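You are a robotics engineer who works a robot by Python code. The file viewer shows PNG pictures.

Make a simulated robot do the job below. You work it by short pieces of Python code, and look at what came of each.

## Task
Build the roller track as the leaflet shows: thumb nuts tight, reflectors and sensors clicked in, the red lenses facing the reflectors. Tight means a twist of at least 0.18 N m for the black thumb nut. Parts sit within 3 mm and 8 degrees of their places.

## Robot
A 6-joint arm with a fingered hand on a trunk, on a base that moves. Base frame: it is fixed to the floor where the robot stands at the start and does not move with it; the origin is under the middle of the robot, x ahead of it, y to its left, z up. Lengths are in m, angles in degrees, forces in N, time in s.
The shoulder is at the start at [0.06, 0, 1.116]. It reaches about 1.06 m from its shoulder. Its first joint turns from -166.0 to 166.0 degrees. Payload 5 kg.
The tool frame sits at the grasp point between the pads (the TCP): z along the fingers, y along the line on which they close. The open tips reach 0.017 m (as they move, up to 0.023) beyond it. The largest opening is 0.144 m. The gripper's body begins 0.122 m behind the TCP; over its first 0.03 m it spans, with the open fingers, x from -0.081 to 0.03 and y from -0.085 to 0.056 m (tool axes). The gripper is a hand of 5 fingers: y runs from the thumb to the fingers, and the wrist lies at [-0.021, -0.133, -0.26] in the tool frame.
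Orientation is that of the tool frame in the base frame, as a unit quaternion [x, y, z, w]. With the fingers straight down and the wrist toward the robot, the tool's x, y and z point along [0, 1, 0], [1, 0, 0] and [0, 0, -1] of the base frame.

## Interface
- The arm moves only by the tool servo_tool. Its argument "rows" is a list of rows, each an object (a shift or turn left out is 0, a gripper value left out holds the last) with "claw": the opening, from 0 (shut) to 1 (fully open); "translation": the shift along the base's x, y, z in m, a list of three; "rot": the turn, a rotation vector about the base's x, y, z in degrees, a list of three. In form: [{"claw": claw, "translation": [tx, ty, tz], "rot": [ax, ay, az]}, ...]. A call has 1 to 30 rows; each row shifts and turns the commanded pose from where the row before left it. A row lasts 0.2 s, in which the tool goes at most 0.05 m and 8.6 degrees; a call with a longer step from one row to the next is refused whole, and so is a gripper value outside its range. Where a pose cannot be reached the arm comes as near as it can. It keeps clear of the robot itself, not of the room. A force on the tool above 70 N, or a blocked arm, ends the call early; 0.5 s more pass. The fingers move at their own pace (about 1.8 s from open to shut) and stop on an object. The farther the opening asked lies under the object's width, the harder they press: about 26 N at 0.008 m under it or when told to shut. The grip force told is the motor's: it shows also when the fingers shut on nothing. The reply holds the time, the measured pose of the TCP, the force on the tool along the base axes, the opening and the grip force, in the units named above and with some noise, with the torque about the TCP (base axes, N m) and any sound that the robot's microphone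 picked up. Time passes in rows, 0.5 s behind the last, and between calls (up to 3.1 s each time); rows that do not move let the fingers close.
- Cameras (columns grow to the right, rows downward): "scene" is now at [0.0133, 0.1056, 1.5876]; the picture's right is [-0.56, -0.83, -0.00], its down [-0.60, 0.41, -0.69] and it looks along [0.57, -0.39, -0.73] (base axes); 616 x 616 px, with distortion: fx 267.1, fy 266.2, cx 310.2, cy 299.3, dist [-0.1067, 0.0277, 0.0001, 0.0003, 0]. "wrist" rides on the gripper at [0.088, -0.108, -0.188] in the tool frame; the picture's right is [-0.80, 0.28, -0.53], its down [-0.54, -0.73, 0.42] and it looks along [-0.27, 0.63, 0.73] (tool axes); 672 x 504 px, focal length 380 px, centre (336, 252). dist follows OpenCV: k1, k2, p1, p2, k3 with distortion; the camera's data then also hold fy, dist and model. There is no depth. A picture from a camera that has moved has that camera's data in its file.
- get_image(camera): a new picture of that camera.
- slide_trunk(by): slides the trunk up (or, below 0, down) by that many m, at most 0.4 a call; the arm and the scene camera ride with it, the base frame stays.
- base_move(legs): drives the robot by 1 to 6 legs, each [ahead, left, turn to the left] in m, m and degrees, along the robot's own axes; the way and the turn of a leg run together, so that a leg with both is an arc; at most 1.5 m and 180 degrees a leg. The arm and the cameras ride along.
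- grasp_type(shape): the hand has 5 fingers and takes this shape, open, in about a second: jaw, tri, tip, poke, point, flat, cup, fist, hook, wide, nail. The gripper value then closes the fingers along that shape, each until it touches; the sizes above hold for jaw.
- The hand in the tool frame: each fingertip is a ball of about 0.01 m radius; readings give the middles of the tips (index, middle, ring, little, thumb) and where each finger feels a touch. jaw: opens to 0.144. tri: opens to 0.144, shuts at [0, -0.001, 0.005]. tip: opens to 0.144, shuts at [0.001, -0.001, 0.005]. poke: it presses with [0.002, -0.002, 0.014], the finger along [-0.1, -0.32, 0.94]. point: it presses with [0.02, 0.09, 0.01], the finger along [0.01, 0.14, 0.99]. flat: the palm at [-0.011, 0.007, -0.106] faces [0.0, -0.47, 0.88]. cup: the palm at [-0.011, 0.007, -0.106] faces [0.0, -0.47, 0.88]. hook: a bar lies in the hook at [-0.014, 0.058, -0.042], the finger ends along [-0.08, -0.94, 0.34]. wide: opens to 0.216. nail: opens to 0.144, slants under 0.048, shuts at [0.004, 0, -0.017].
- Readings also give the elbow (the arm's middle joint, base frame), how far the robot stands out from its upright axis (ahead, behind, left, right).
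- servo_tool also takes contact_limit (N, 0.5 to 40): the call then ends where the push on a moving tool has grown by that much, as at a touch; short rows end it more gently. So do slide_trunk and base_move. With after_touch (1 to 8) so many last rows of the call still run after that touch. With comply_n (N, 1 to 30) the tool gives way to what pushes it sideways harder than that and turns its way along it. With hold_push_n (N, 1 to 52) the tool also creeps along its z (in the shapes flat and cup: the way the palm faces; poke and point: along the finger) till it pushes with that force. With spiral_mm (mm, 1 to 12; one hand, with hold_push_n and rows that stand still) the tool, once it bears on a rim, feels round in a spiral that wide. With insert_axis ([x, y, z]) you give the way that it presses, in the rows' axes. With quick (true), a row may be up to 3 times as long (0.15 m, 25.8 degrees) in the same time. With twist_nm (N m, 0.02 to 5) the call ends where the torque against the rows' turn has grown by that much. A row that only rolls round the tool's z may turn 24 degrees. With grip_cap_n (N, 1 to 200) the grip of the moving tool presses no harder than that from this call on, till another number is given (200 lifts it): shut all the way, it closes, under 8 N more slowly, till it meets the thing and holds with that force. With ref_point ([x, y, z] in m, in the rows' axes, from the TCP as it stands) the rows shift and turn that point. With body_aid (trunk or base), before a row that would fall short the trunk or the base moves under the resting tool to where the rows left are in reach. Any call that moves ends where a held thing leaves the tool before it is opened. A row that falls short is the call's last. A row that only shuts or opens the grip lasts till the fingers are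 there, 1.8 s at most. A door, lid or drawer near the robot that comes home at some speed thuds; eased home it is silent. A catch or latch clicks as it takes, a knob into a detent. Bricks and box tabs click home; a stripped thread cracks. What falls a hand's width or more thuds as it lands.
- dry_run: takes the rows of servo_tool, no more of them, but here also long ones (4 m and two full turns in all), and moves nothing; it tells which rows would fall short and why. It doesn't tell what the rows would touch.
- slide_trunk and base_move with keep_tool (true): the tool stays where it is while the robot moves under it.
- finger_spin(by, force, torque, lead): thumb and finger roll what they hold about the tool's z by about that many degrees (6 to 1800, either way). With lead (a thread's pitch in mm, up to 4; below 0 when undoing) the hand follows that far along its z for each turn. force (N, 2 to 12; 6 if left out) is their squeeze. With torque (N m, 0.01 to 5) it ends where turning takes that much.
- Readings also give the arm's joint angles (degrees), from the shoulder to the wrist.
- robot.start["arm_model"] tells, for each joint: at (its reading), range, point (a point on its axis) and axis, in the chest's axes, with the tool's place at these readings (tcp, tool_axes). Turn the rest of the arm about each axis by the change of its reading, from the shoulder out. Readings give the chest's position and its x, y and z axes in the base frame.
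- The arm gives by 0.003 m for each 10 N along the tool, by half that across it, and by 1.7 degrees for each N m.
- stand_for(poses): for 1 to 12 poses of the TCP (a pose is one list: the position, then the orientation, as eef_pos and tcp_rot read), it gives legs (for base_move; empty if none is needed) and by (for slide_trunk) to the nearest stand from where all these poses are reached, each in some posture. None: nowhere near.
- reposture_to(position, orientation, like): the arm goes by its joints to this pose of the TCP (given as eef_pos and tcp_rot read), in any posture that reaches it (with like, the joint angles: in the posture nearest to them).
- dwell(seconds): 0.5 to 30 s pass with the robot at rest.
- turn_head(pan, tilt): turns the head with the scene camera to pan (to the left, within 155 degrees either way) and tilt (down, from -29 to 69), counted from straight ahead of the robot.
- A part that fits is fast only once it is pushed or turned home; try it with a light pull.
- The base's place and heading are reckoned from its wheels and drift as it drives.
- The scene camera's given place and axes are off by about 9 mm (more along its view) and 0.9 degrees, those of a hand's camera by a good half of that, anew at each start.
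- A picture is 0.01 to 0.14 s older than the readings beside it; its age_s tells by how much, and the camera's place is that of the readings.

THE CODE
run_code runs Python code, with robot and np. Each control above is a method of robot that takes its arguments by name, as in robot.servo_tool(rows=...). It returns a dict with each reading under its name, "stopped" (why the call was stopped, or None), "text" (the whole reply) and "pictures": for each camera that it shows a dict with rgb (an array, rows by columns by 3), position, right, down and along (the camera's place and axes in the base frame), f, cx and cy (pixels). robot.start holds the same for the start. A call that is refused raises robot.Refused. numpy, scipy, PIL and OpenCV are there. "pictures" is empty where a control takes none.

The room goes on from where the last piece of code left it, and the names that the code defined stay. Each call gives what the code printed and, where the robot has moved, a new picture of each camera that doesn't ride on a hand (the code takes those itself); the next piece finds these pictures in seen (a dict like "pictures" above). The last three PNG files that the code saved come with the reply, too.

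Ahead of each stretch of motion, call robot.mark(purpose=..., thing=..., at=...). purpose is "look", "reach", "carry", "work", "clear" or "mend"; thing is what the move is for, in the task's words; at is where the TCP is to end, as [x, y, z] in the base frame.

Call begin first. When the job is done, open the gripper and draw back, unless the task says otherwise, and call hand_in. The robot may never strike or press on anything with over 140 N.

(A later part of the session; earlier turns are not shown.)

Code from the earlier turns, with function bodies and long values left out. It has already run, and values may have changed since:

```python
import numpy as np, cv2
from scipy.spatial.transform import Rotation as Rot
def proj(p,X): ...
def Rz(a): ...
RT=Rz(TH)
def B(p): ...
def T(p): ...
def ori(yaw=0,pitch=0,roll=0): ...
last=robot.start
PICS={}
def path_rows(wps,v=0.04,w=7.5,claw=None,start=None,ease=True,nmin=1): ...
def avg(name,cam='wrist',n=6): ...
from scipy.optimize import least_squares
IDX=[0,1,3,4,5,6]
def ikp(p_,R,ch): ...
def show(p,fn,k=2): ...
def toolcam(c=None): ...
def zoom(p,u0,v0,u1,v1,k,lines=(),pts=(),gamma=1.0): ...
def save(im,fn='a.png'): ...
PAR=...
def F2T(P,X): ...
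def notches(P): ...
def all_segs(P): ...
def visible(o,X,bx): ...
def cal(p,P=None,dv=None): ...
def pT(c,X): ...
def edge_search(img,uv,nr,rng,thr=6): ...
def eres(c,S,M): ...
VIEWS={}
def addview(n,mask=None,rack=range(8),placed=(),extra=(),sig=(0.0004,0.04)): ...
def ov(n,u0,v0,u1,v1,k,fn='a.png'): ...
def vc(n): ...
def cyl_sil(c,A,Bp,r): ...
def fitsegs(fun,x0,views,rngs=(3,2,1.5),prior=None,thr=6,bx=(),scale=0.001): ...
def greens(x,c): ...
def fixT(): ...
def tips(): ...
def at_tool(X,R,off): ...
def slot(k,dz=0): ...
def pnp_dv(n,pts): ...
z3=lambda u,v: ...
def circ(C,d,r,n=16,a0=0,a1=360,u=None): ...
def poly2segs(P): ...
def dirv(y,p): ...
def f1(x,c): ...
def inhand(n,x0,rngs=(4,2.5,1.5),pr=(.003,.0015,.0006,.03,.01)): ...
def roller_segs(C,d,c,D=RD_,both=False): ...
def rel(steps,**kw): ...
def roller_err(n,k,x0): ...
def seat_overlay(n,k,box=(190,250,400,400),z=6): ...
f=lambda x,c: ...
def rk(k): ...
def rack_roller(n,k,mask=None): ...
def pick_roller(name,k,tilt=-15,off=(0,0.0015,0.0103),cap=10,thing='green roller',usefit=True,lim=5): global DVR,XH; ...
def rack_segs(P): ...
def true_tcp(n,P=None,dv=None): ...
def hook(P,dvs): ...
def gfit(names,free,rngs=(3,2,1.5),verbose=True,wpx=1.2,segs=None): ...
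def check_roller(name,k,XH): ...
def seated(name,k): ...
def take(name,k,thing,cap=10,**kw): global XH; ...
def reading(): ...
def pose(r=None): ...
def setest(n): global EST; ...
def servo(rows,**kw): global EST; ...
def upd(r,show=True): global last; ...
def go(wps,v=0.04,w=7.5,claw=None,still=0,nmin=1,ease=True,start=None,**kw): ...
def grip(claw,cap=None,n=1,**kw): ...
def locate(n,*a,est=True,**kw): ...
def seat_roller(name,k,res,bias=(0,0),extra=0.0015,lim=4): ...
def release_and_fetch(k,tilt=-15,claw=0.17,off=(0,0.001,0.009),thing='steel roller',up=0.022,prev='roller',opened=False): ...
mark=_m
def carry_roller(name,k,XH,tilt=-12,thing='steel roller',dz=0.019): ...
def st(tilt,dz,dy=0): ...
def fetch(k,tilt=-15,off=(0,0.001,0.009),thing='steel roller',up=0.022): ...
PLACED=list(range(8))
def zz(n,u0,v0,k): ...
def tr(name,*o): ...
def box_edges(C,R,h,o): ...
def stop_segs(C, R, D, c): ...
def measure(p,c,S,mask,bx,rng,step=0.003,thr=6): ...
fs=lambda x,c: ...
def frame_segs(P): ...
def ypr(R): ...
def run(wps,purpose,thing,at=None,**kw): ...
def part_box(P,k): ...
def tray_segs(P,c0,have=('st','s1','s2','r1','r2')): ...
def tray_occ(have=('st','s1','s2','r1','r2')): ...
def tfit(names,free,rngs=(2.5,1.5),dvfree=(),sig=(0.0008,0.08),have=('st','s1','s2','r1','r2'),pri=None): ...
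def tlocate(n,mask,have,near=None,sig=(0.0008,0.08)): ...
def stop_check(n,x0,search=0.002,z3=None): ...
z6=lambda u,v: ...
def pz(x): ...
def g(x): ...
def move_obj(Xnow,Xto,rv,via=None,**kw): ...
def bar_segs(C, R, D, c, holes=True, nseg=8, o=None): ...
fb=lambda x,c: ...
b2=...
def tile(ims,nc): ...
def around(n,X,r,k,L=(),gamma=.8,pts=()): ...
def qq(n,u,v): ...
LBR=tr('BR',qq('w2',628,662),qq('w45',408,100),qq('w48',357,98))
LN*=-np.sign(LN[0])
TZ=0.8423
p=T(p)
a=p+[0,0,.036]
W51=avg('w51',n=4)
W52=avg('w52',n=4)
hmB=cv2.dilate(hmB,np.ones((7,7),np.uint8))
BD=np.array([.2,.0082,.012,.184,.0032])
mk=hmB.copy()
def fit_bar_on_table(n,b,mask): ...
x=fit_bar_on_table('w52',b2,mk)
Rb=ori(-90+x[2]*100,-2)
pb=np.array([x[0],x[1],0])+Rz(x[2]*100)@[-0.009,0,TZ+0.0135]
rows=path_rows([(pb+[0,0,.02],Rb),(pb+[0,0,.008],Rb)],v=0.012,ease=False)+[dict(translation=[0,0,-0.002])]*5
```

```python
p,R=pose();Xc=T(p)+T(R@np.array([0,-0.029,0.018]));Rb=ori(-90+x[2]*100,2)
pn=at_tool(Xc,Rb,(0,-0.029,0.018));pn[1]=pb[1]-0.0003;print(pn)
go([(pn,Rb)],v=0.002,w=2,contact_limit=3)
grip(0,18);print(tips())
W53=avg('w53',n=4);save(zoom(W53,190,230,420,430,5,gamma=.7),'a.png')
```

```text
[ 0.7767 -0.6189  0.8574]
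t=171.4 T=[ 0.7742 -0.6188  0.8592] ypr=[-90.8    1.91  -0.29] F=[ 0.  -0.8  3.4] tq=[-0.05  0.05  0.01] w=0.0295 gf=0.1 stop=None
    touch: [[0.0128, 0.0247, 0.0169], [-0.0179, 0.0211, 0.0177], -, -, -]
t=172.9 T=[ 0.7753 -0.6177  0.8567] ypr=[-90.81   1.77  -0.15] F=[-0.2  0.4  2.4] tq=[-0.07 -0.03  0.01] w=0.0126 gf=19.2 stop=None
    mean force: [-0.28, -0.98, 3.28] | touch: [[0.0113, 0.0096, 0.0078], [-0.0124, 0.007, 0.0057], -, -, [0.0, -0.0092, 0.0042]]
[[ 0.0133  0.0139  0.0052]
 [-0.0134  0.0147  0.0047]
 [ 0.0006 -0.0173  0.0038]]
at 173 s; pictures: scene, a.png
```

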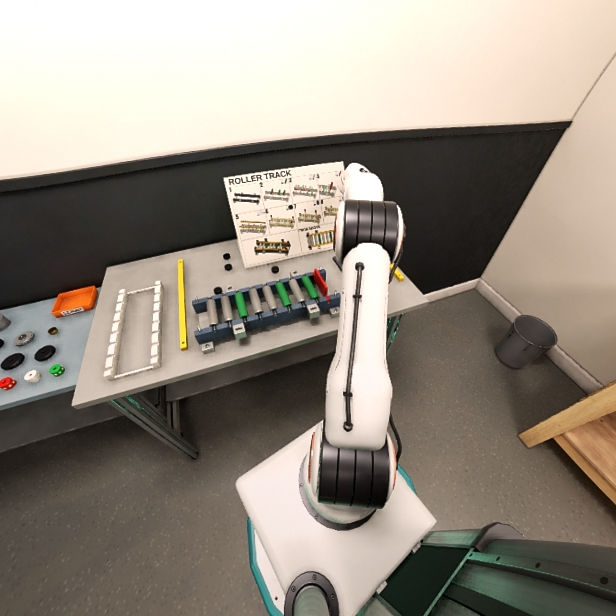

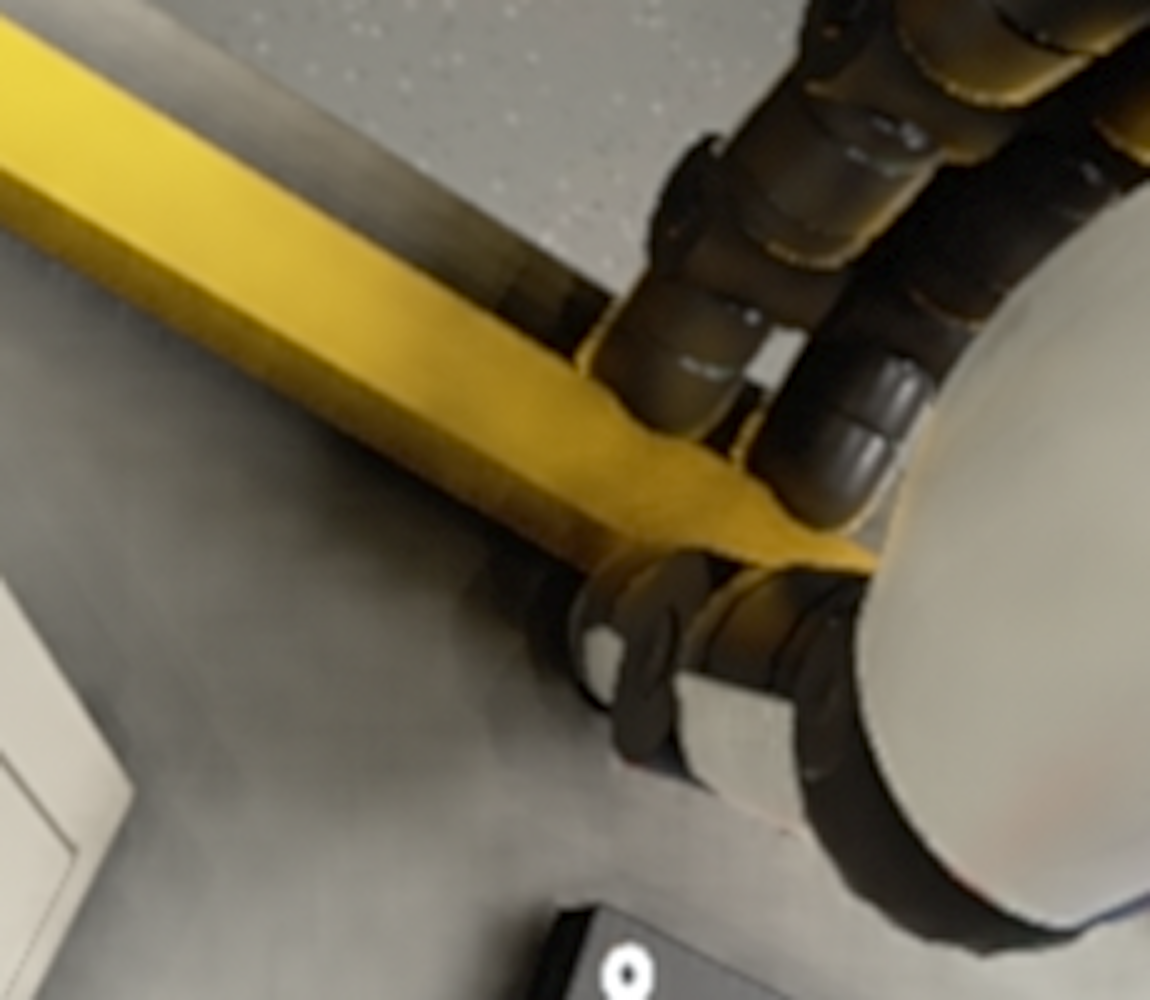

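```python
EST=None
mark('carry','yellow bar',F2T(PAR,(-.056,-.009,.016)))
rel([(np.array([0,0,0.022]),None)],v=0.005,still=2)
print(tips())
W54=avg('w54',n=4);show(W54,'a.png')
```

```text
t=174.8 T=[ 0.7756 -0.6188  0.8794] ypr=[-90.8    2.06  -0.22] F=[-0.2  1.  -0.4] tq=[0.03 0.02 0.03] w=0.0124 gf=18.3 stop=None
    mean force: [0.18, -0.26, -0.95] | touch: [[0.0132, 0.0068, 0.0046], [-0.0136, 0.0079, 0.005], -, -, [0.0003, -0.0105, 0.0035]]
[[ 0.0133  0.0139  0.0052]
 [-0.0134  0.0147  0.0047]
 [ 0.0006 -0.0173  0.0038]]
at 175 s; pictures: scene, a.png
```

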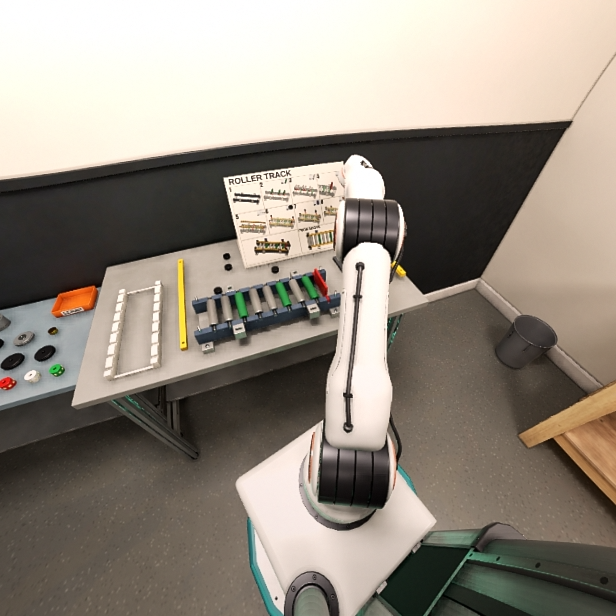

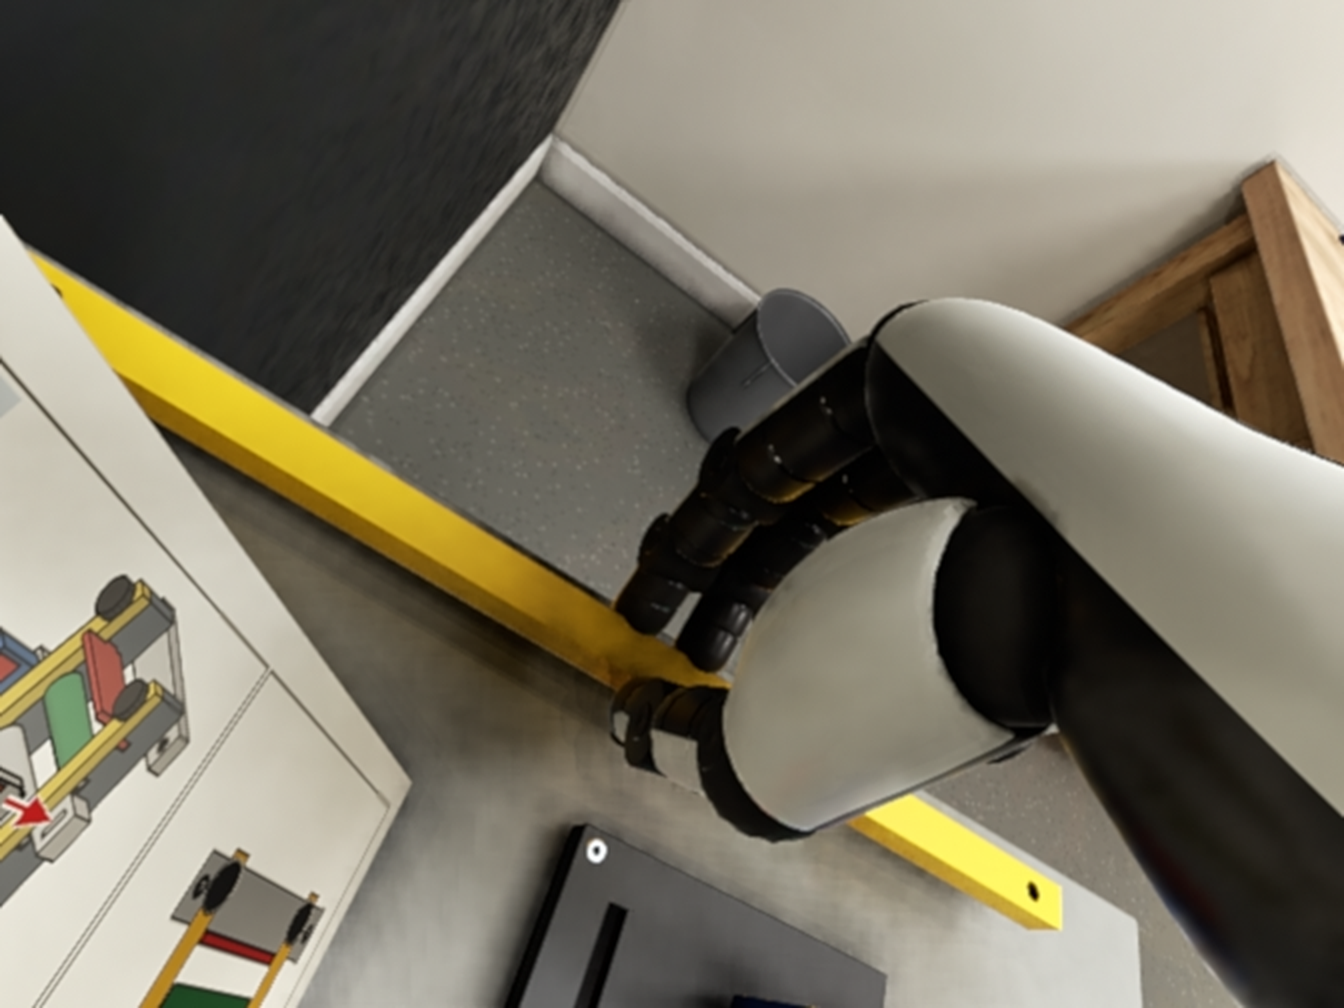

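```python
RS0=np.diag([1.,-1,-1])
def bar_in_tool(x): return x[:3],Rot.from_rotvec(x[3:6]).as_matrix()@RS0
def fit_bar_hand(n,x0,mask,prior=(.003,.0007,.0007,.05,.02,.02),rngs=(5,3,1.5)):
    p,R=true_tcp(n)
    def f(x,c): C,Q=bar_in_tool(x);return bar_segs(p+R@C,R@Q,BD,c)
    x,e,m,Ms=fitsegs(f,x0,[(n,mask)],rngs=rngs,prior=list(prior));print(n,'bar in tool',x[:3],np.degrees(x[3:]).round(2),round(e,2),m)
    C,Q=bar_in_tool(x);return x,p+R@C,R@Q,[pT(vc(n),s) for s in f(x,vc(n))]
mk2=hmB.copy();cv2.fillPoly(mk2,[np.array([(0,100),(212,390),(140,504),(0,504)],np.int32)],1)
addview('w53',mk2,[],PLACED);addview('w54',mk2,[],PLACED)
p,R=true_tcp('w53');Cb=np.array([x[0],x[1],.8543]);x0=np.r_[(Cb-p)@R,Rot.from_matrix(R.T@Rz(x[2]*100)@RS0.T).as_rotvec()];print(x0)
mk3=hmB.copy();cv2.fillPoly(mk3,[np.array([(0,60),(235,370),(140,504),(0,504)],np.int32)],1)
a=fit_bar_hand('w53',x0,mk3);b=fit_bar_hand('w54',a[0],mk2);XB=b[0]
save(zoom(PICS['w54'],0,100,560,504,2,b[3],gamma=.8),'a.png')
def sweep_check(wps,XB):
    rows=path_rows(wps);p,R=pose();C,Q=bar_in_tool(XB);out=[]
    for row in rows:
        p=p+np.array(row['translation']);R=Rot.from_rotvec(np.radians(row['rot'])).as_matrix()@R
        pts=np.array([T(p+R@(C+Q@[s,0,-.012])) for s in np.linspace(-.2,.2,41)])
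        inl=(pts[:,1]>-0.575)&(pts[:,1]<-0.125);dl=((pts-LBR)@LN)[inl].min() if inl.any() else 9
        dy=np.abs(pts[:,1]+.561)[(pts-LBR)@LN<0.01].min() if ((pts-LBR)@LN<0.01).any() else 9
        out.append((round(dl,3),round(dy,3),round(pts[:,2].min(),3),round(np.linalg.norm(pts[:,:2]-[.148,-.19],axis=1).min(),2)))
    print(len(rows),[tuple(map(float,o)) for o in out])
def bar_pose_for(side,dz,XB):
    C,Q=bar_in_tool(XB);Qw=Rz(PAR['fa']+90);R=Qw@Q.T
    return F2T(PAR,(side*.056,0,.012+dz))-R@C,RT@R
hov,Rh=bar_pose_for(-1,0.026,XB);print(hov,ypr(Rh))
p,R=pose();p=T(p)
wps=[(p+[-.01,0,.05],None),([0.70,-0.61,0.968],ori(-89,2)),([0.625,-0.48,0.972],ori(-55,2)),([0.565,-0.25,0.972],ori(-10,2)),(hov+[0,-0.004,0.022],Rh),(hov,Rh)]
sweep_check(wps,XB);print(robot.dry_run(rows=path_rows(wps)[:30])['text'][:300])
```

```text
[ 0.0101  0.001   0.0023 -0.0309  0.0028  0.0062]
w53 bar in tool [ 0.0109 -0.0016  0.0031] [ 1.58 -0.08  0.57] 0.19 190
w54 bar in tool [ 0.0095 -0.0023  0.0024] [2.66 0.25 0.34] 0.18 204
[ 0.5526 -0.1757  0.9405] [-0.2104 -2.6611 -0.2571]
18 [(9.0, 0.056, 0.887, 0.61), (9.0, 0.056, 0.92, 0.6), (9.0, 0.052, 0.944, 0.57), (9.0, 0.035, 0.953, 0.55), (0.003, 0.011, 0.955, 0.55), (0.026, 9.0, 0.956, 0.53), (0.049, 9.0, 0.957, 0.52), (0.072, 9.0, 0.957, 0.51), (0.095, 9.0, 0.957, 0.5), (0.119, 9.0, 0.957, 0.49), (0.146, 9.0, 0.957, 0.48), (0.175, 9.0, 0.957, 0.46), (0.208, 9.0, 0.957, 0.44), (0.249, 9.0, 0.957, 0.43), (0.277, 9.0, 0.957, 0.41), (0.291, 9.0, 0.952, 0.4), (0.289, 9.0, 0.942, 0.4), (0.281, 9.0, 0.926, 0.4)]
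every row is in reach
fingertips at the last pose, as now bent (base frame): [[0.512, -0.296, 0.935], [0.505, -0.321, 0.935], [0.474, -0.336, 1.032], [0.468, -0.351, 1.039], [0.477, -0.3, 0.935]]
at 175 s; pictures: scene, a.png
```

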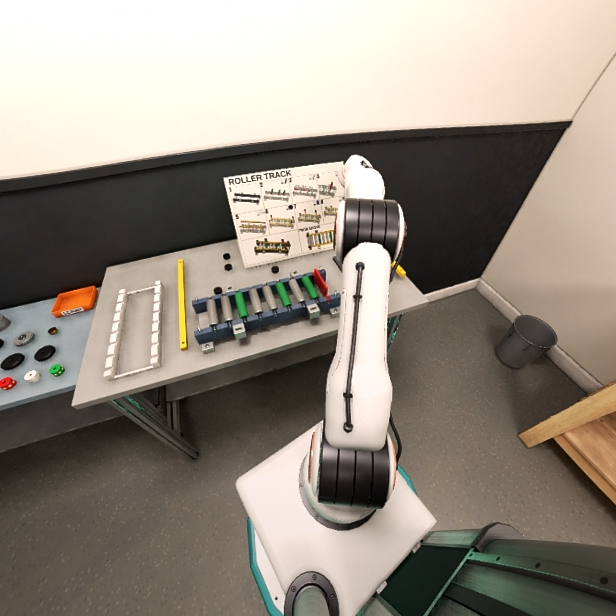

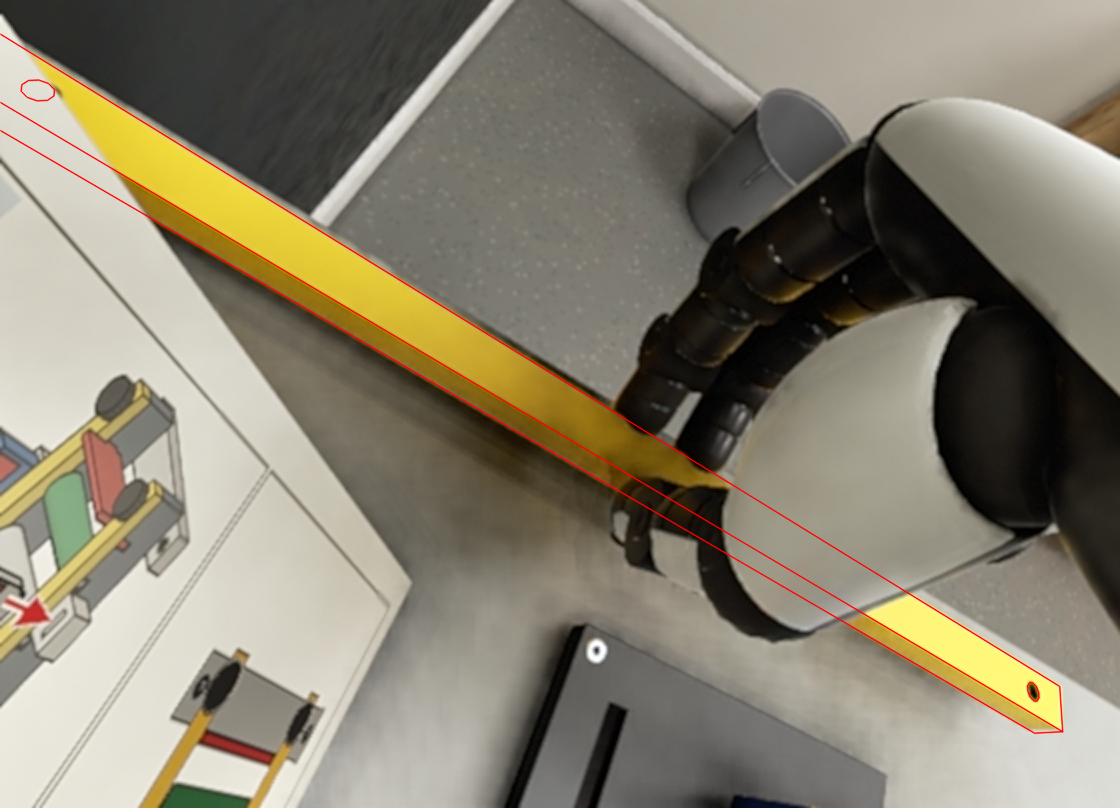

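```python
hov=hov+[0,0,0.004];Rh=ori(-0.3,-1.5,0)
wps=[(p+[-.01,0,.05],None),([0.665,-0.615,0.968],ori(-90,2)),([0.60,-0.50,0.972],ori(-58,1)),([0.56,-0.26,0.972],ori(-12,-1)),(hov+[0,-0.004,0.02],Rh),(hov,Rh)]
sweep_check(wps,XB)
run(wps,'carry','yellow bar',hov-[0,0,.03],v=0.035,w=6.5)
print(tips(),last['joint angles'])
W55=avg('w55',n=6);show(W55,'a.png')
```

```text
19 [(9.0, 0.056, 0.887, 0.61), (9.0, 0.056, 0.919, 0.6), (9.0, 0.058, 0.937, 0.58), (9.0, 0.057, 0.95, 0.55), (9.0, 9.0, 0.953, 0.53), (0.034, 9.0, 0.955, 0.53), (0.055, 9.0, 0.956, 0.52), (0.077, 9.0, 0.956, 0.51), (0.097, 9.0, 0.957, 0.5), (0.118, 9.0, 0.956, 0.49), (0.14, 9.0, 0.956, 0.48), (0.164, 9.0, 0.956, 0.46), (0.189, 9.0, 0.956, 0.45), (0.218, 9.0, 0.956, 0.43), (0.255, 9.0, 0.957, 0.42), (0.279, 9.0, 0.956, 0.41), (0.292, 9.0, 0.953, 0.4), (0.291, 9.0, 0.945, 0.4), (0.283, 9.0, 0.929, 0.4)]
would fall short: row 17 (row 17: the arm would meet the robot's body; short by 0.036 m and 6.0 degrees; another posture of the arm reaches the last pose; with body_aid the robot looks for a place from which the rows are in reach)
fingertips at the last pose, as now bent (base frame): [[0.511, -0.295, 0.939], [0.505, -0.32, 0.939], [0.475, -0.337, 1.036], [0.47, -0.352, 1.043], [0.477, -0.3, 0.939]]
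[[ 0.0133  0.0139  0.0052]
 [-0.0134  0.0147  0.0047]
 [ 0.0006 -0.0173  0.0038]] [40.5, 43.4, 0.0, 60.6, -56.4, 75.8, 55.5]
at 175 s; pictures: scene, a.png
```

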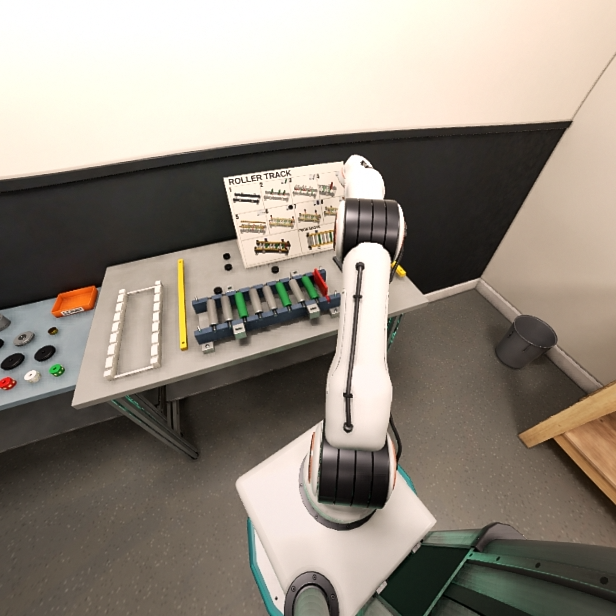

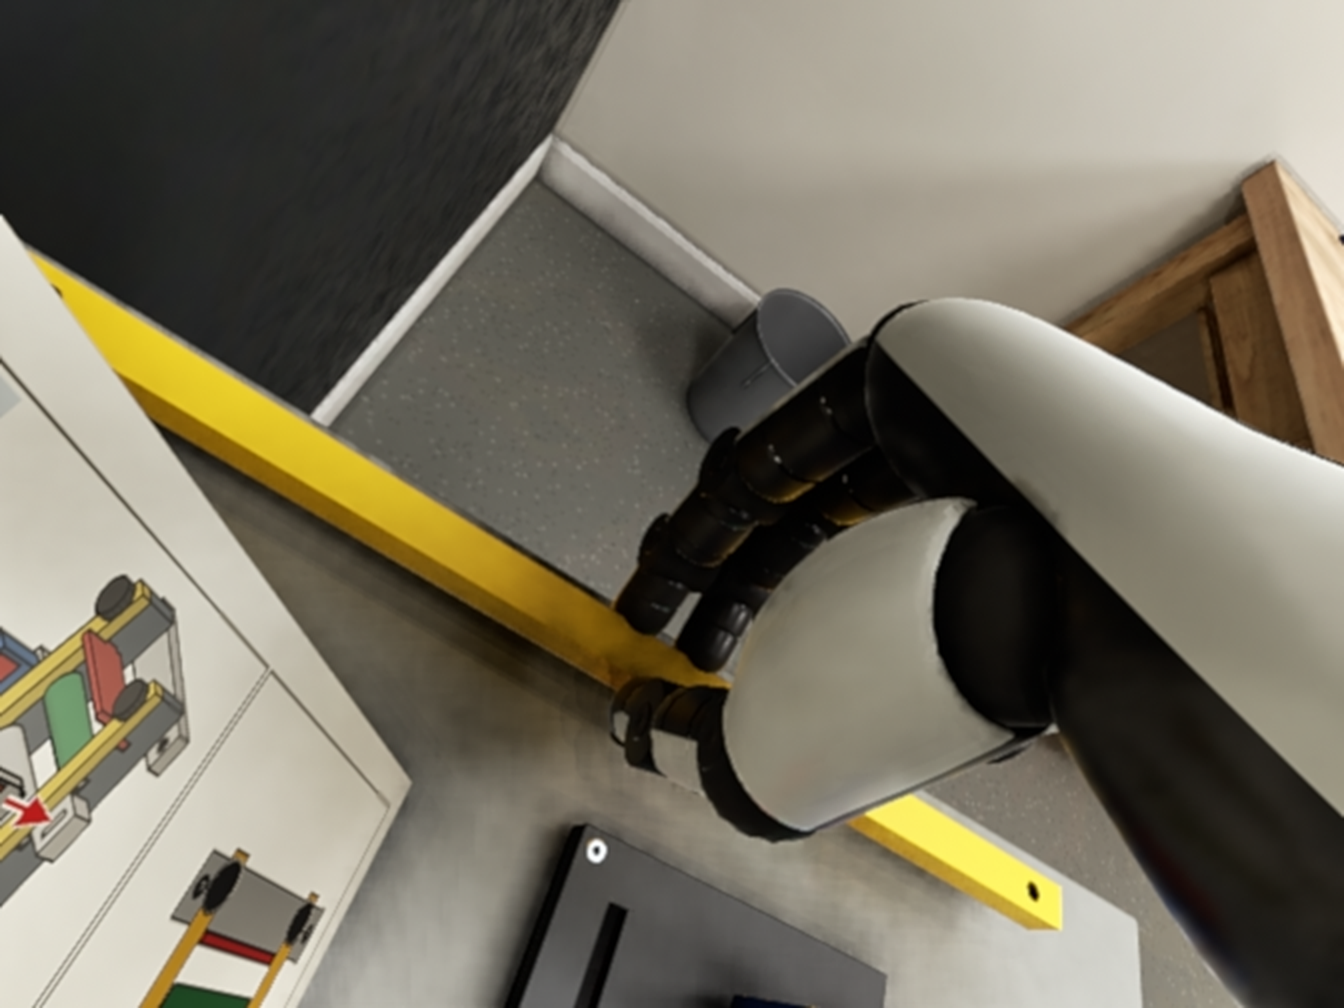

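```python
def reach_test(p_,R_,via=([0.62,-0.45,0.96],)):
    p,R=pose();rows=[]
    for v_,Rv in [(x_,ori(-45)) for x_ in via]+[(np.array(p_)+[0.04,0,0],R_),(p_,R_)]:
        rows.append(dict(translation=[float(a) for a in B(v_)-p],rot=[float(a) for a in np.degrees(Rot.from_matrix(Rv@R.T).as_rotvec())]));p=B(v_);R=Rv
    t=robot.dry_run(rows=rows)['text'];return 'ok' if 'would fall short' not in t else t.split('\n')[0][17:110]
for p_ in ([.552,-.176,.915],[.552,-.176,.945],[.552,-.176,.955],[.552,-.176,.965],[.56,-.176,.965],[.57,-.176,.97],[.527,-.077,.93],[.527,-.077,.97],[.527,-.277,.93],[.527,-.277,.97],[.552,.017,.95],[.549,-.351,.95]):
    q_,e=ikp(B(p_),ori(0,-2),np.array(last['chest position']))
    print(p_,reach_test(p_,ori(0,-2)),q_[IDX].round(0))
```

```text
[0.552, -0.176, 0.915] ok [ -2. -28. 143. -10.  30.  -4.]
[0.552, -0.176, 0.945] ok [ -2. -30. 140. -11.  36.  -6.]
[0.552, -0.176, 0.955] ok [ -2. -30. 138. -12.  38.  -7.]
[0.552, -0.176, 0.965] ok [ -2. -31. 137. -12.  40.  -8.]
[0.56, -0.176, 0.965] ok [ -2. -29. 136. -12.  39.  -7.]
[0.57, -0.176, 0.97] ok [ -2. -27. 134. -12.  39.  -8.]
[0.527, -0.077, 0.93] ok [-25. -29. 141. -38.  40.  32.]
[0.527, -0.077, 0.97]  row 3 (row 3: the arm would meet the robot's body; short by 0.005 m and 0.0 degrees; the las [-25. -31. 137. -36.  47.  26.]
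[0.527, -0.277, 0.93]  row 3 (row 3: the arm would meet the robot's body; short by 0.029 m and 0.0 degrees; the las [ 22. -30. 142.  15.  39. -49.]
[0.527, -0.277, 0.97]  row 3 (row 3: the arm would meet the robot's body; short by 0.04 m and 0.0 degrees; the last [ 22. -32. 138.  10.  46. -46.]
[0.552, 0.017, 0.95] ok [-38. -17. 130. -49.  48.  48.]
[0.549, -0.351, 0.95] ok [ 33. -21. 133.  21.  46. -66.]
at 175 s; pictures: scene
```

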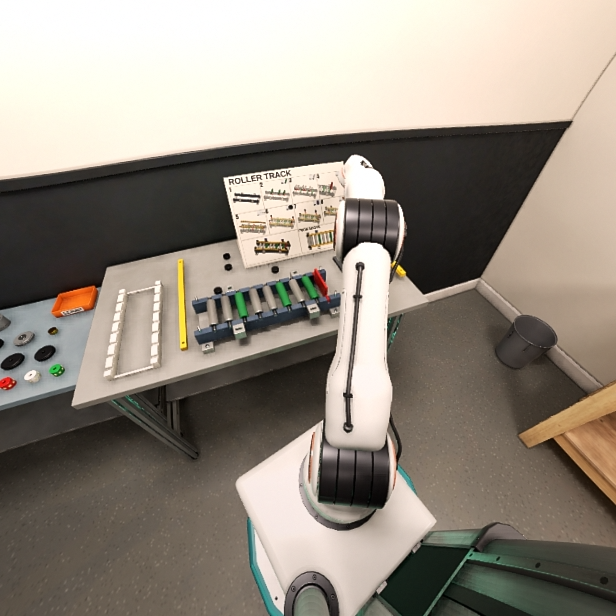

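```python
d=np.array([0.06,0,0])
for nm,p_,y in (('barF',[.552,-.176,.97],0),('sockFL',[.527,-.077,.98],0),('sockFR',[.527,-.277,.98],0),('studFR',[.549,-.351,.97],0),('nutA',[.915,-.087,.84],0),('nutA up',[.915,-.087,.92],0),('bar1-',[.765,.075,.857],-90),('bar1- up',[.765,.075,.92],-90),('bar1+',[.745,.075,.857],90),('s2',[.703,-.533,.95],0)):
    q_,e=ikp(B(np.array(p_)+d),ori(y),np.array(last['chest position']))
    p,R=pose();rows=[]
    for v_,Rv in [([0.66,-0.45,0.96],ori(-45)),([0.66,-0.2,0.96],ori(0)),(np.array(p_)+d,ori(y))]:
        rows.append(dict(translation=[float(a) for a in B(v_)-p],rot=[float(a) for a in np.degrees(Rot.from_matrix(Rv@R.T).as_rotvec())]));p=B(v_);R=Rv
    t=robot.dry_run(rows=rows)['text'];print(nm,'ok' if 'would fall short' not in t else t.split('\n')[0][17:120],q_[IDX].round(0),round(e,1))
```

```text
barF ok [ -1. -18. 127. -12.  40.  -8.] 0.0
sockFL ok [-19. -20. 127. -30.  46.  18.] 0.0
sockFR ok [ 17. -21. 127.   5.  45. -39.] 0.0
studFR ok [ 27. -12. 122.  14.  46. -55.] 0.0
nutA ok [ -8.  49.  58. -19.  43.   2.] 0.0
nutA up ok [ -8.  47.  50. -21.  54.  -4.] 0.0
bar1-  row 3 (row 3: the arm is stretched; short by 0.008 m and 2.0 degrees; the last pose is in reach with t [-32.  73.  12. -92. 145.  56.] 12.0
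bar1- up  row 3 (row 3: the arm is stretched; short by 0.017 m and 5.0 degrees; the last pose is in reach with t [-33.  68.  12. -98. 152.  48.] 22.4
bar1+ ok [ -12.   47.   59.   15.   83. -114.] 0.0
s2 ok [ 36.  25.  80.  14.  55. -65.] 0.0
at 175 s; pictures: scene
```

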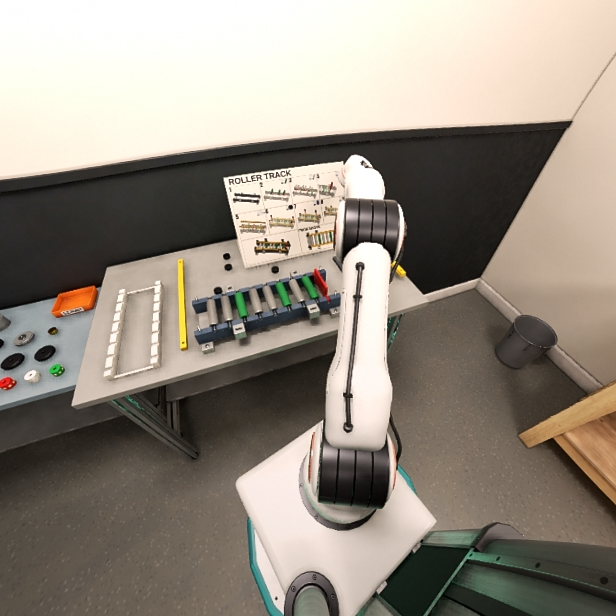

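```python
p,R=pose();p=T(p)
r=run([(p+[-.008,0,.05],None),([0.725,-0.617,0.968],ori(-90.5,2))],'carry','yellow bar',hov-[0,0,.03],v=0.03)
if r is not None and not r['stopped']:
    d=B([-0.06,0,0]);EST=None
    upd(robot.base_move(legs=[[float(d[0]),float(d[1]),0]]));print(last['robot x, y, heading'])
    if not last['stopped']:
        wps=[([0.60,-0.50,0.972],ori(-58,1)),([0.56,-0.26,0.972],ori(-12,-1)),(hov+[0,-0.004,0.02],Rh),(hov+[0,0,.004],Rh)]
        sweep_check(wps,XB)
        run(wps,'carry','yellow bar',hov-[0,0,.03],v=0.035,w=6.5)
        print(tips(),last['joint angles'])
W55=avg('w55',n=6);show(W55,'a.png')
```

```text
t=176.2 T=[ 0.7255 -0.6177  0.9664] ypr=[-90.82   1.79   0.12] F=[ 0.6  0.  -0.9] tq=[-0.03 -0.02  0.03] w=0.0124 gf=18.0 stop=None
    touch: [[0.0128, 0.0075, 0.0054], [-0.0133, 0.007, 0.005], -, -, [0.0002, -0.0086, 0.0039]]
t=177.4 T=[ 0.6647 -0.6167  0.9683] ypr=[-90.91   1.88   0.25] F=[ 0.8 -0.6 -1.5] tq=[ 0.   -0.04  0.  ] w=0.0124 gf=18.4 stop=None
    touch: [[0.0131, 0.0067, 0.0044], [-0.0126, 0.0073, 0.0044], -, -, [0.0003, -0.0087, 0.004]]
[-0.0163, -0.2062, -0.2]
15 [(9.0, 9.0, 0.953, 0.53), (0.037, 9.0, 0.954, 0.52), (0.056, 9.0, 0.955, 0.51), (0.077, 9.0, 0.956, 0.51), (0.097, 9.0, 0.957, 0.5), (0.117, 9.0, 0.957, 0.49), (0.139, 9.0, 0.956, 0.48), (0.163, 9.0, 0.956, 0.47), (0.188, 9.0, 0.956, 0.45), (0.213, 9.0, 0.956, 0.43), (0.251, 9.0, 0.957, 0.42), (0.278, 9.0, 0.956, 0.41), (0.291, 9.0, 0.953, 0.4), (0.292, 9.0, 0.948, 0.4), (0.285, 9.0, 0.933, 0.4)]
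t=181.8 T=[ 0.5538 -0.1741  0.9476] ypr=[-0.25 -1.58 -0.13] F=[ 0.3 -0.  -1.5] tq=[-0.03 -0.03  0.04] w=0.012 gf=18.4 stop=None
    touch: [[0.0127, 0.0066, 0.0053], [-0.0121, 0.0065, 0.0051], -, -, [-0.0001, -0.0086, 0.0035]]
[[ 0.0133  0.0139  0.0052]
 [-0.0134  0.0147  0.0047]
 [ 0.0006 -0.0173  0.0038]] [14.8, -17.7, 0.0, 130.1, -8.4, 33.7, -9.3]
at 182 s; pictures: scene, a.png
```

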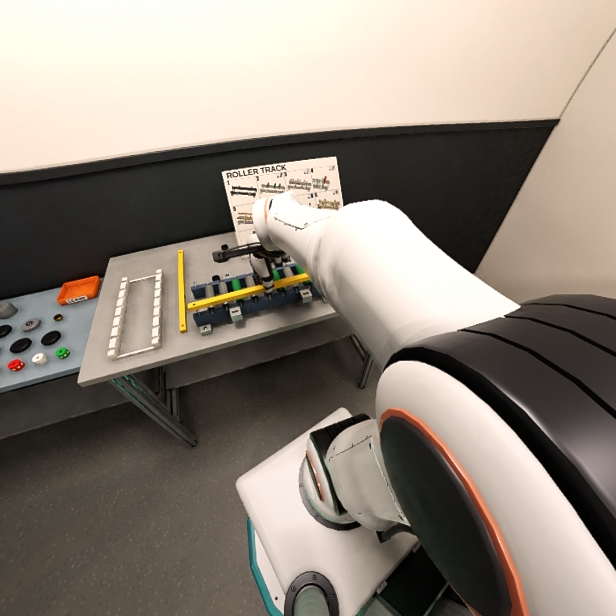

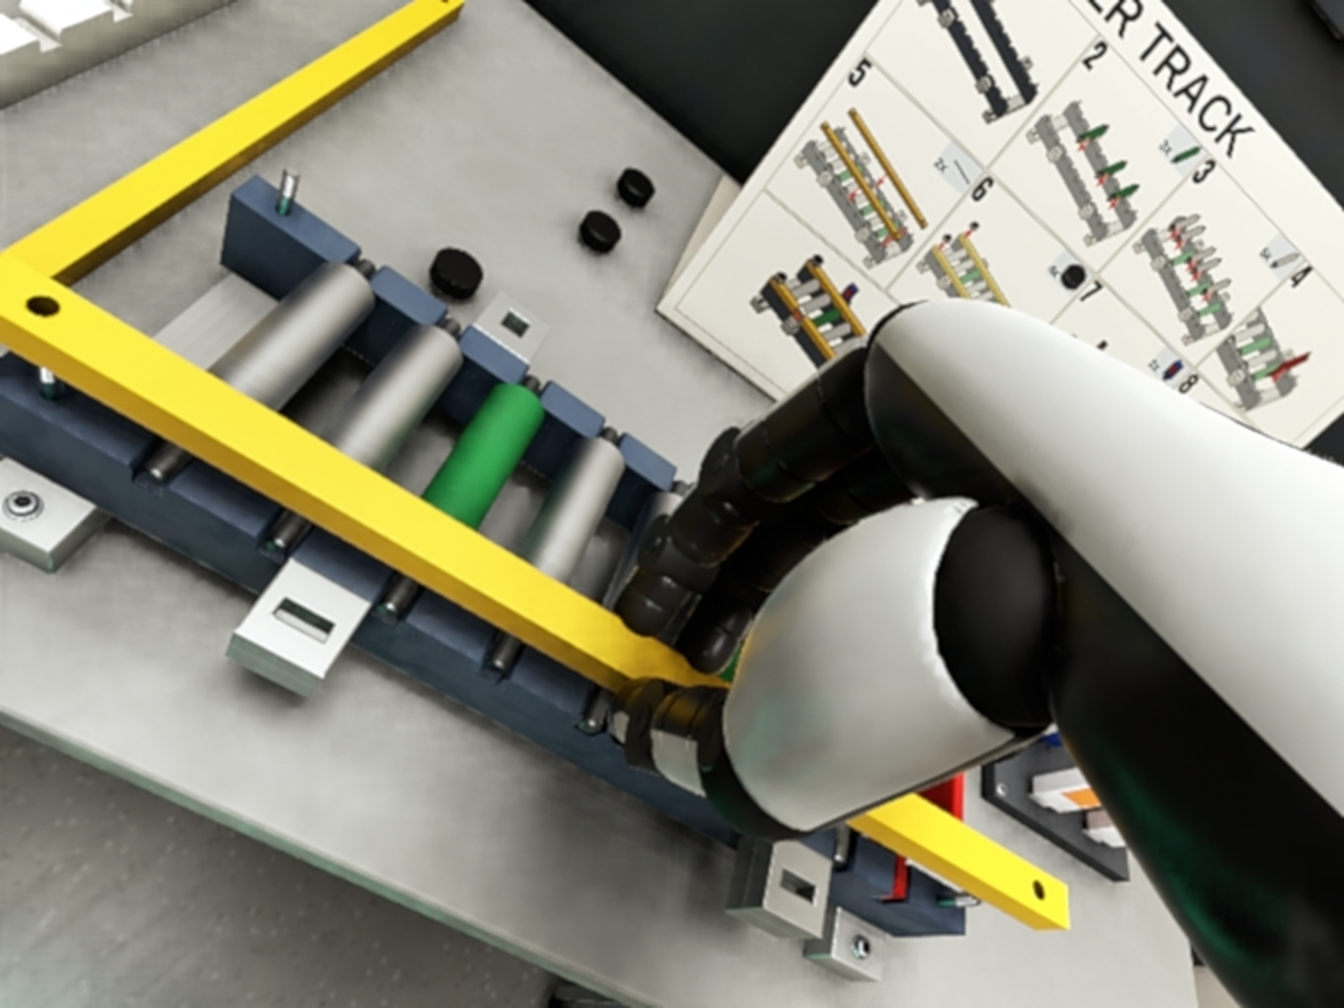

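```python
p,R=true_tcp('w52');x0=np.r_[(Cb-p)@R,Rot.from_matrix(R.T@Rz(x[2]*100)@RS0.T).as_rotvec()];print('expected',x0[:3],np.degrees(x0[3:]))
_=fit_bar_hand('w52',x0,mk)
def barmask(XB,base=None):
    m=(hmB if base is None else base).copy();c=cal(toolcam());C,Q=bar_in_tool(XB)
    P_=np.array([C+Q@[a,b,z] for a in(-.2,.2) for b in(-.008,.008) for z in(0,-.012)])
    m2=np.zeros_like(m);cv2.fillConvexPoly(m2,cv2.convexHull(proj(c,P_).astype(np.float32)).astype(np.int32),1)
    return m|cv2.dilate(m2,np.ones((11,11),np.uint8))
STOPBOX=[(F2T(PAR,(-.044,PAR['n9']-.004,-.018)),F2T(PAR,(.044,PAR['n9']+.004,.028)))]
locate('w55',barmask(XB),np.zeros(6),rack=[],placed=PLACED,extra=STOPBOX,search=0.004,sig=(0.004,0.2))
def hole_px(n,uv,r=9):
    img=PICS[n]['rgb'].astype(float);g=(img[...,0]+img[...,1])/2
    for _ in range(3):
        u,v=np.round(uv).astype(int);U,V=np.meshgrid(np.arange(max(u-r,0),u+r+1),np.arange(v-r,min(v+r+1,504)));G=g[V,U]
        hi=np.percentile(G,70);lo=G.min();w=np.clip((hi-G)/(hi-lo)*2.2-.35,0,1)*((U-uv[0])**2+(V-uv[1])**2<r*r)
        uv=np.array([(w*U).sum(),(w*V).sum()])/w.sum()
    return uv
hl=hole_px('w55',np.array([21,153.]),11);hr=hole_px('w55',np.array([519,444.5]),7);print(hl,hr)
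mkb=hmB.copy();mkb[:150,:60]=0
XB2,C,Q,L=fit_bar_hand('w55',XB,hmB,prior=(.003,.0007,.0007,.05,.02,.02),rngs=(7,3,1.5))
c=vc('w55');print([pT(c,C+Q@[s*.184,0,0])[0] for s in(1,-1)])
def bar_report(C,Q,side):
    out=[]
    for s in(1,-1):
        e=(C+Q@[s*.184,0,-.012]-F2T(PAR,(side*.056,s*.184*np.sign(Q[1,0]),.0197)))@Rz(PAR['fa']);out.append(e);print('hole bottom - stud top mm',(e*1000).round(1))
    print('rot',np.degrees(Rot.from_matrix(Q@Rz(PAR['fa']+90).T).as_rotvec()).round(2));return out
bar_report(C,Q,-1)
L2=[(pT(c,s),(0,255,255)) for s in all_segs(PAR)[np.unique(VIEWS['w55']['M']['si'])]]+[(pT(c,circ(F2T(PAR,(a*.056,b*.184,z)),(0,0,1),.0028)),(0,255,0)) for a in(-1,1) for b in(-1,1) for z in(0,.0197)]
save(tile([zoom(PICS['w55'],0,80,200,280,4,L+L2),zoom(PICS['w55'],350,350,550,504,4,L+L2)],2))
```

```text
expected [ 0.0075 -0.0035  0.0509] [ 2.0921 -0.1722  0.3189]
w52 bar in tool [ 0.0078 -0.0037  0.0506] [ 3.9  -0.13  0.31] 0.15 184
w55 dv mm [-0.8 -0.9  0.5] deg [-0.02  0.03  0.08] res 0.22 331
[ 20.9939 152.6648] [518.9438 444.6589]
w55 bar in tool [ 0.007  -0.0032  0.0022] [ 4.81  0.09 -0.3 ] 0.25 235
[array([ 18.9427, 151.5013]), array([519.1462, 445.0825])]
hole bottom - stud top mm [-3.5 -1.6 14.1]
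hole bottom - stud top mm [ 0.9 -1.6 14.5]
rot [-0.05  3.27  0.68]
at 182 s; pictures: a.png
```

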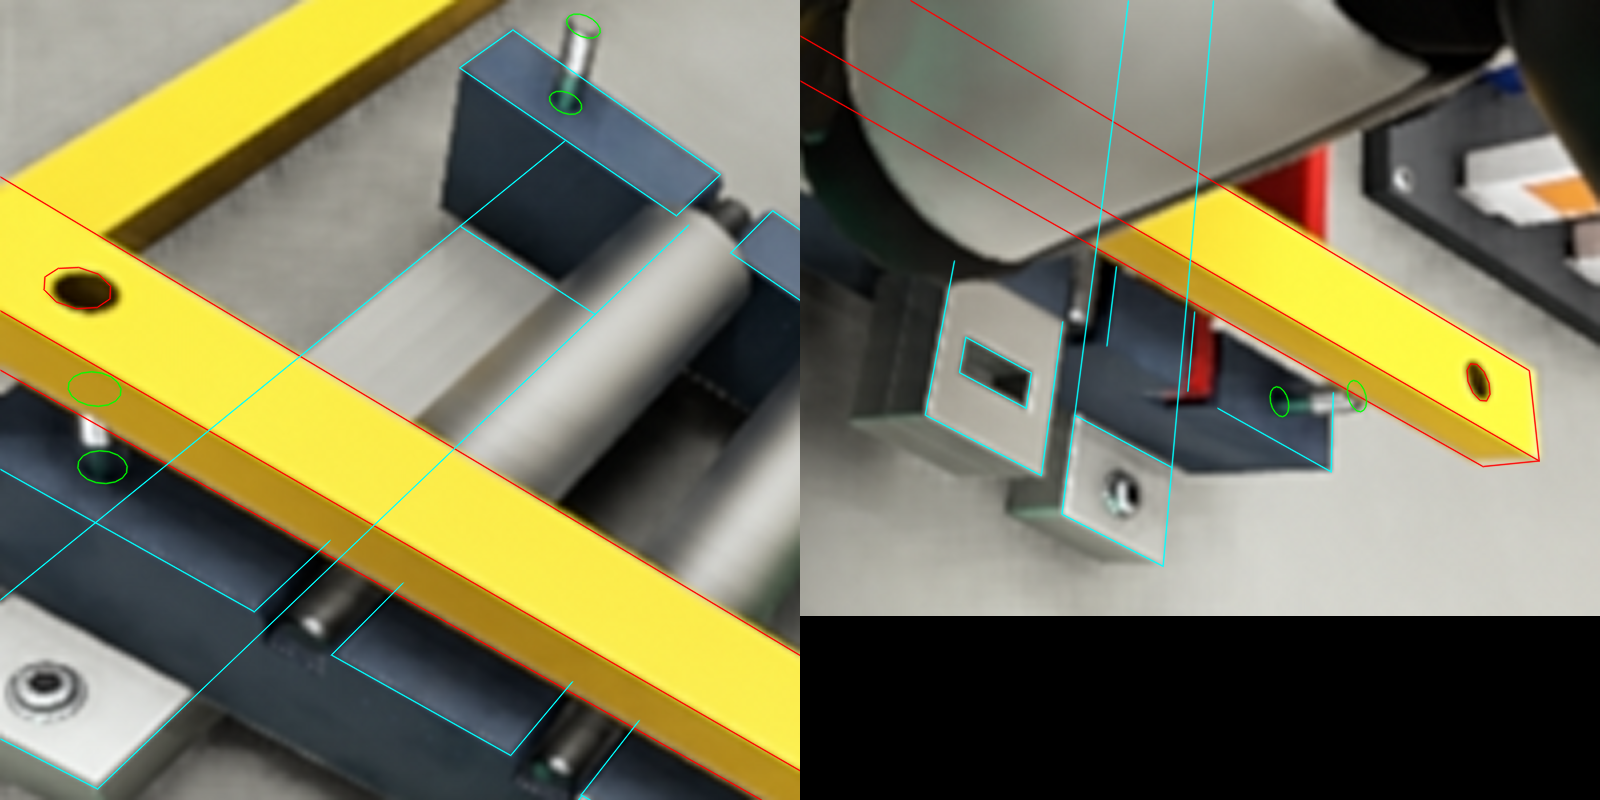

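```python
def fit_bar2(n,x0,pri=((.0095,-.002,.0038),(.002,.0005,.0008)),roll=None):
    p,R=true_tcp(n);c=vc(n);C,Q=bar_in_tool(x0)
    H=[hole_px(n,pT(c,p+R@(C+Q@[s*.184,0,0]))[0],r_) for s,r_ in((1,11),(-1,7))]
    def g(x):
        C,Q=bar_in_tool(x);uv=pT(c,[p+R@(C+Q@[s*.184,0,0]) for s in(1,-1)])
        return np.r_[((uv-H)/.25).ravel(),(x[:3]-pri[0])/pri[1],(x[3]-x0[3])/.001,x[4:]/.05]
    r=least_squares(g,x0,x_scale=.001);x=r.x
    xe,_,_,_=fit_bar_hand(n,x,hmB,prior=(1e-5,.0003,1e-5,.05,1e-5,1e-5),rngs=(2,1.5));x[3]=xe[3]-np.radians(1.8) if roll is None else np.radians(roll)
    print('holes',np.round(H,2).ravel(),'bar in tool',x[:3],np.degrees(x[3:]).round(2),r.fun.round(1));C,Q=bar_in_tool(x)
    return x,p+R@C,R@Q
XB,C,Q=fit_bar2('w55',XB2);bar_report(C,Q,-1)
```

```text
w55 bar in tool [ 0.0084 -0.0022  0.0041] [ 4.57 -0.77  0.18] 0.4 239
holes [ 20.99 152.66 518.94 444.66] bar in tool [ 0.0084 -0.002   0.0041] [ 2.77 -0.77  0.18] [-0.  -0.   0.  -0.  -0.5 -0.1  0.3 -0.  -0.3  0.1]
hole bottom - stud top mm [-0.3 -0.4  9.4]
hole bottom - stud top mm [ 1.  -0.4 15.3]
rot [-0.92  1.24  0.19]
at 182 s; pictures: none, as the robot has not moved
```

```python
print(pose())
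```

```text
(array([ 0.4937, -0.3043,  0.9481]), array([[ 0.2466,  0.9688,  0.0254],
       [ 0.9691, -0.2465, -0.0093],
       [-0.0027,  0.0269, -0.9996]]))
at 182 s; pictures: none, as the robot has not moved
```

```python
bar_report(C,Q,-1); print(C,Q,XB, VIEWS['w55'].keys(), VIEWS['w55']['dv'])
show(PICS['w55'],'a.png')
```

```text
hole bottom - stud top mm [-0.3 -0.4  9.4]
hole bottom - stud top mm [ 1.  -0.4 15.3]
rot [-0.92  1.24  0.19]
[ 0.5511 -0.1664  0.944 ] [[ 0.0062 -0.9997  0.0215]
 [ 0.9998  0.0066  0.016 ]
 [-0.0162  0.0214  0.9996]] [ 0.0084 -0.002   0.0041  0.0484 -0.0135  0.0031] dict_keys(['mask', 'rack', 'placed', 'extra', 'dv', 'sig', 'M']) [-0.0008 -0.0009  0.0005 -0.0229  0.0344  0.0752]
at 182 s; pictures: a.png
```

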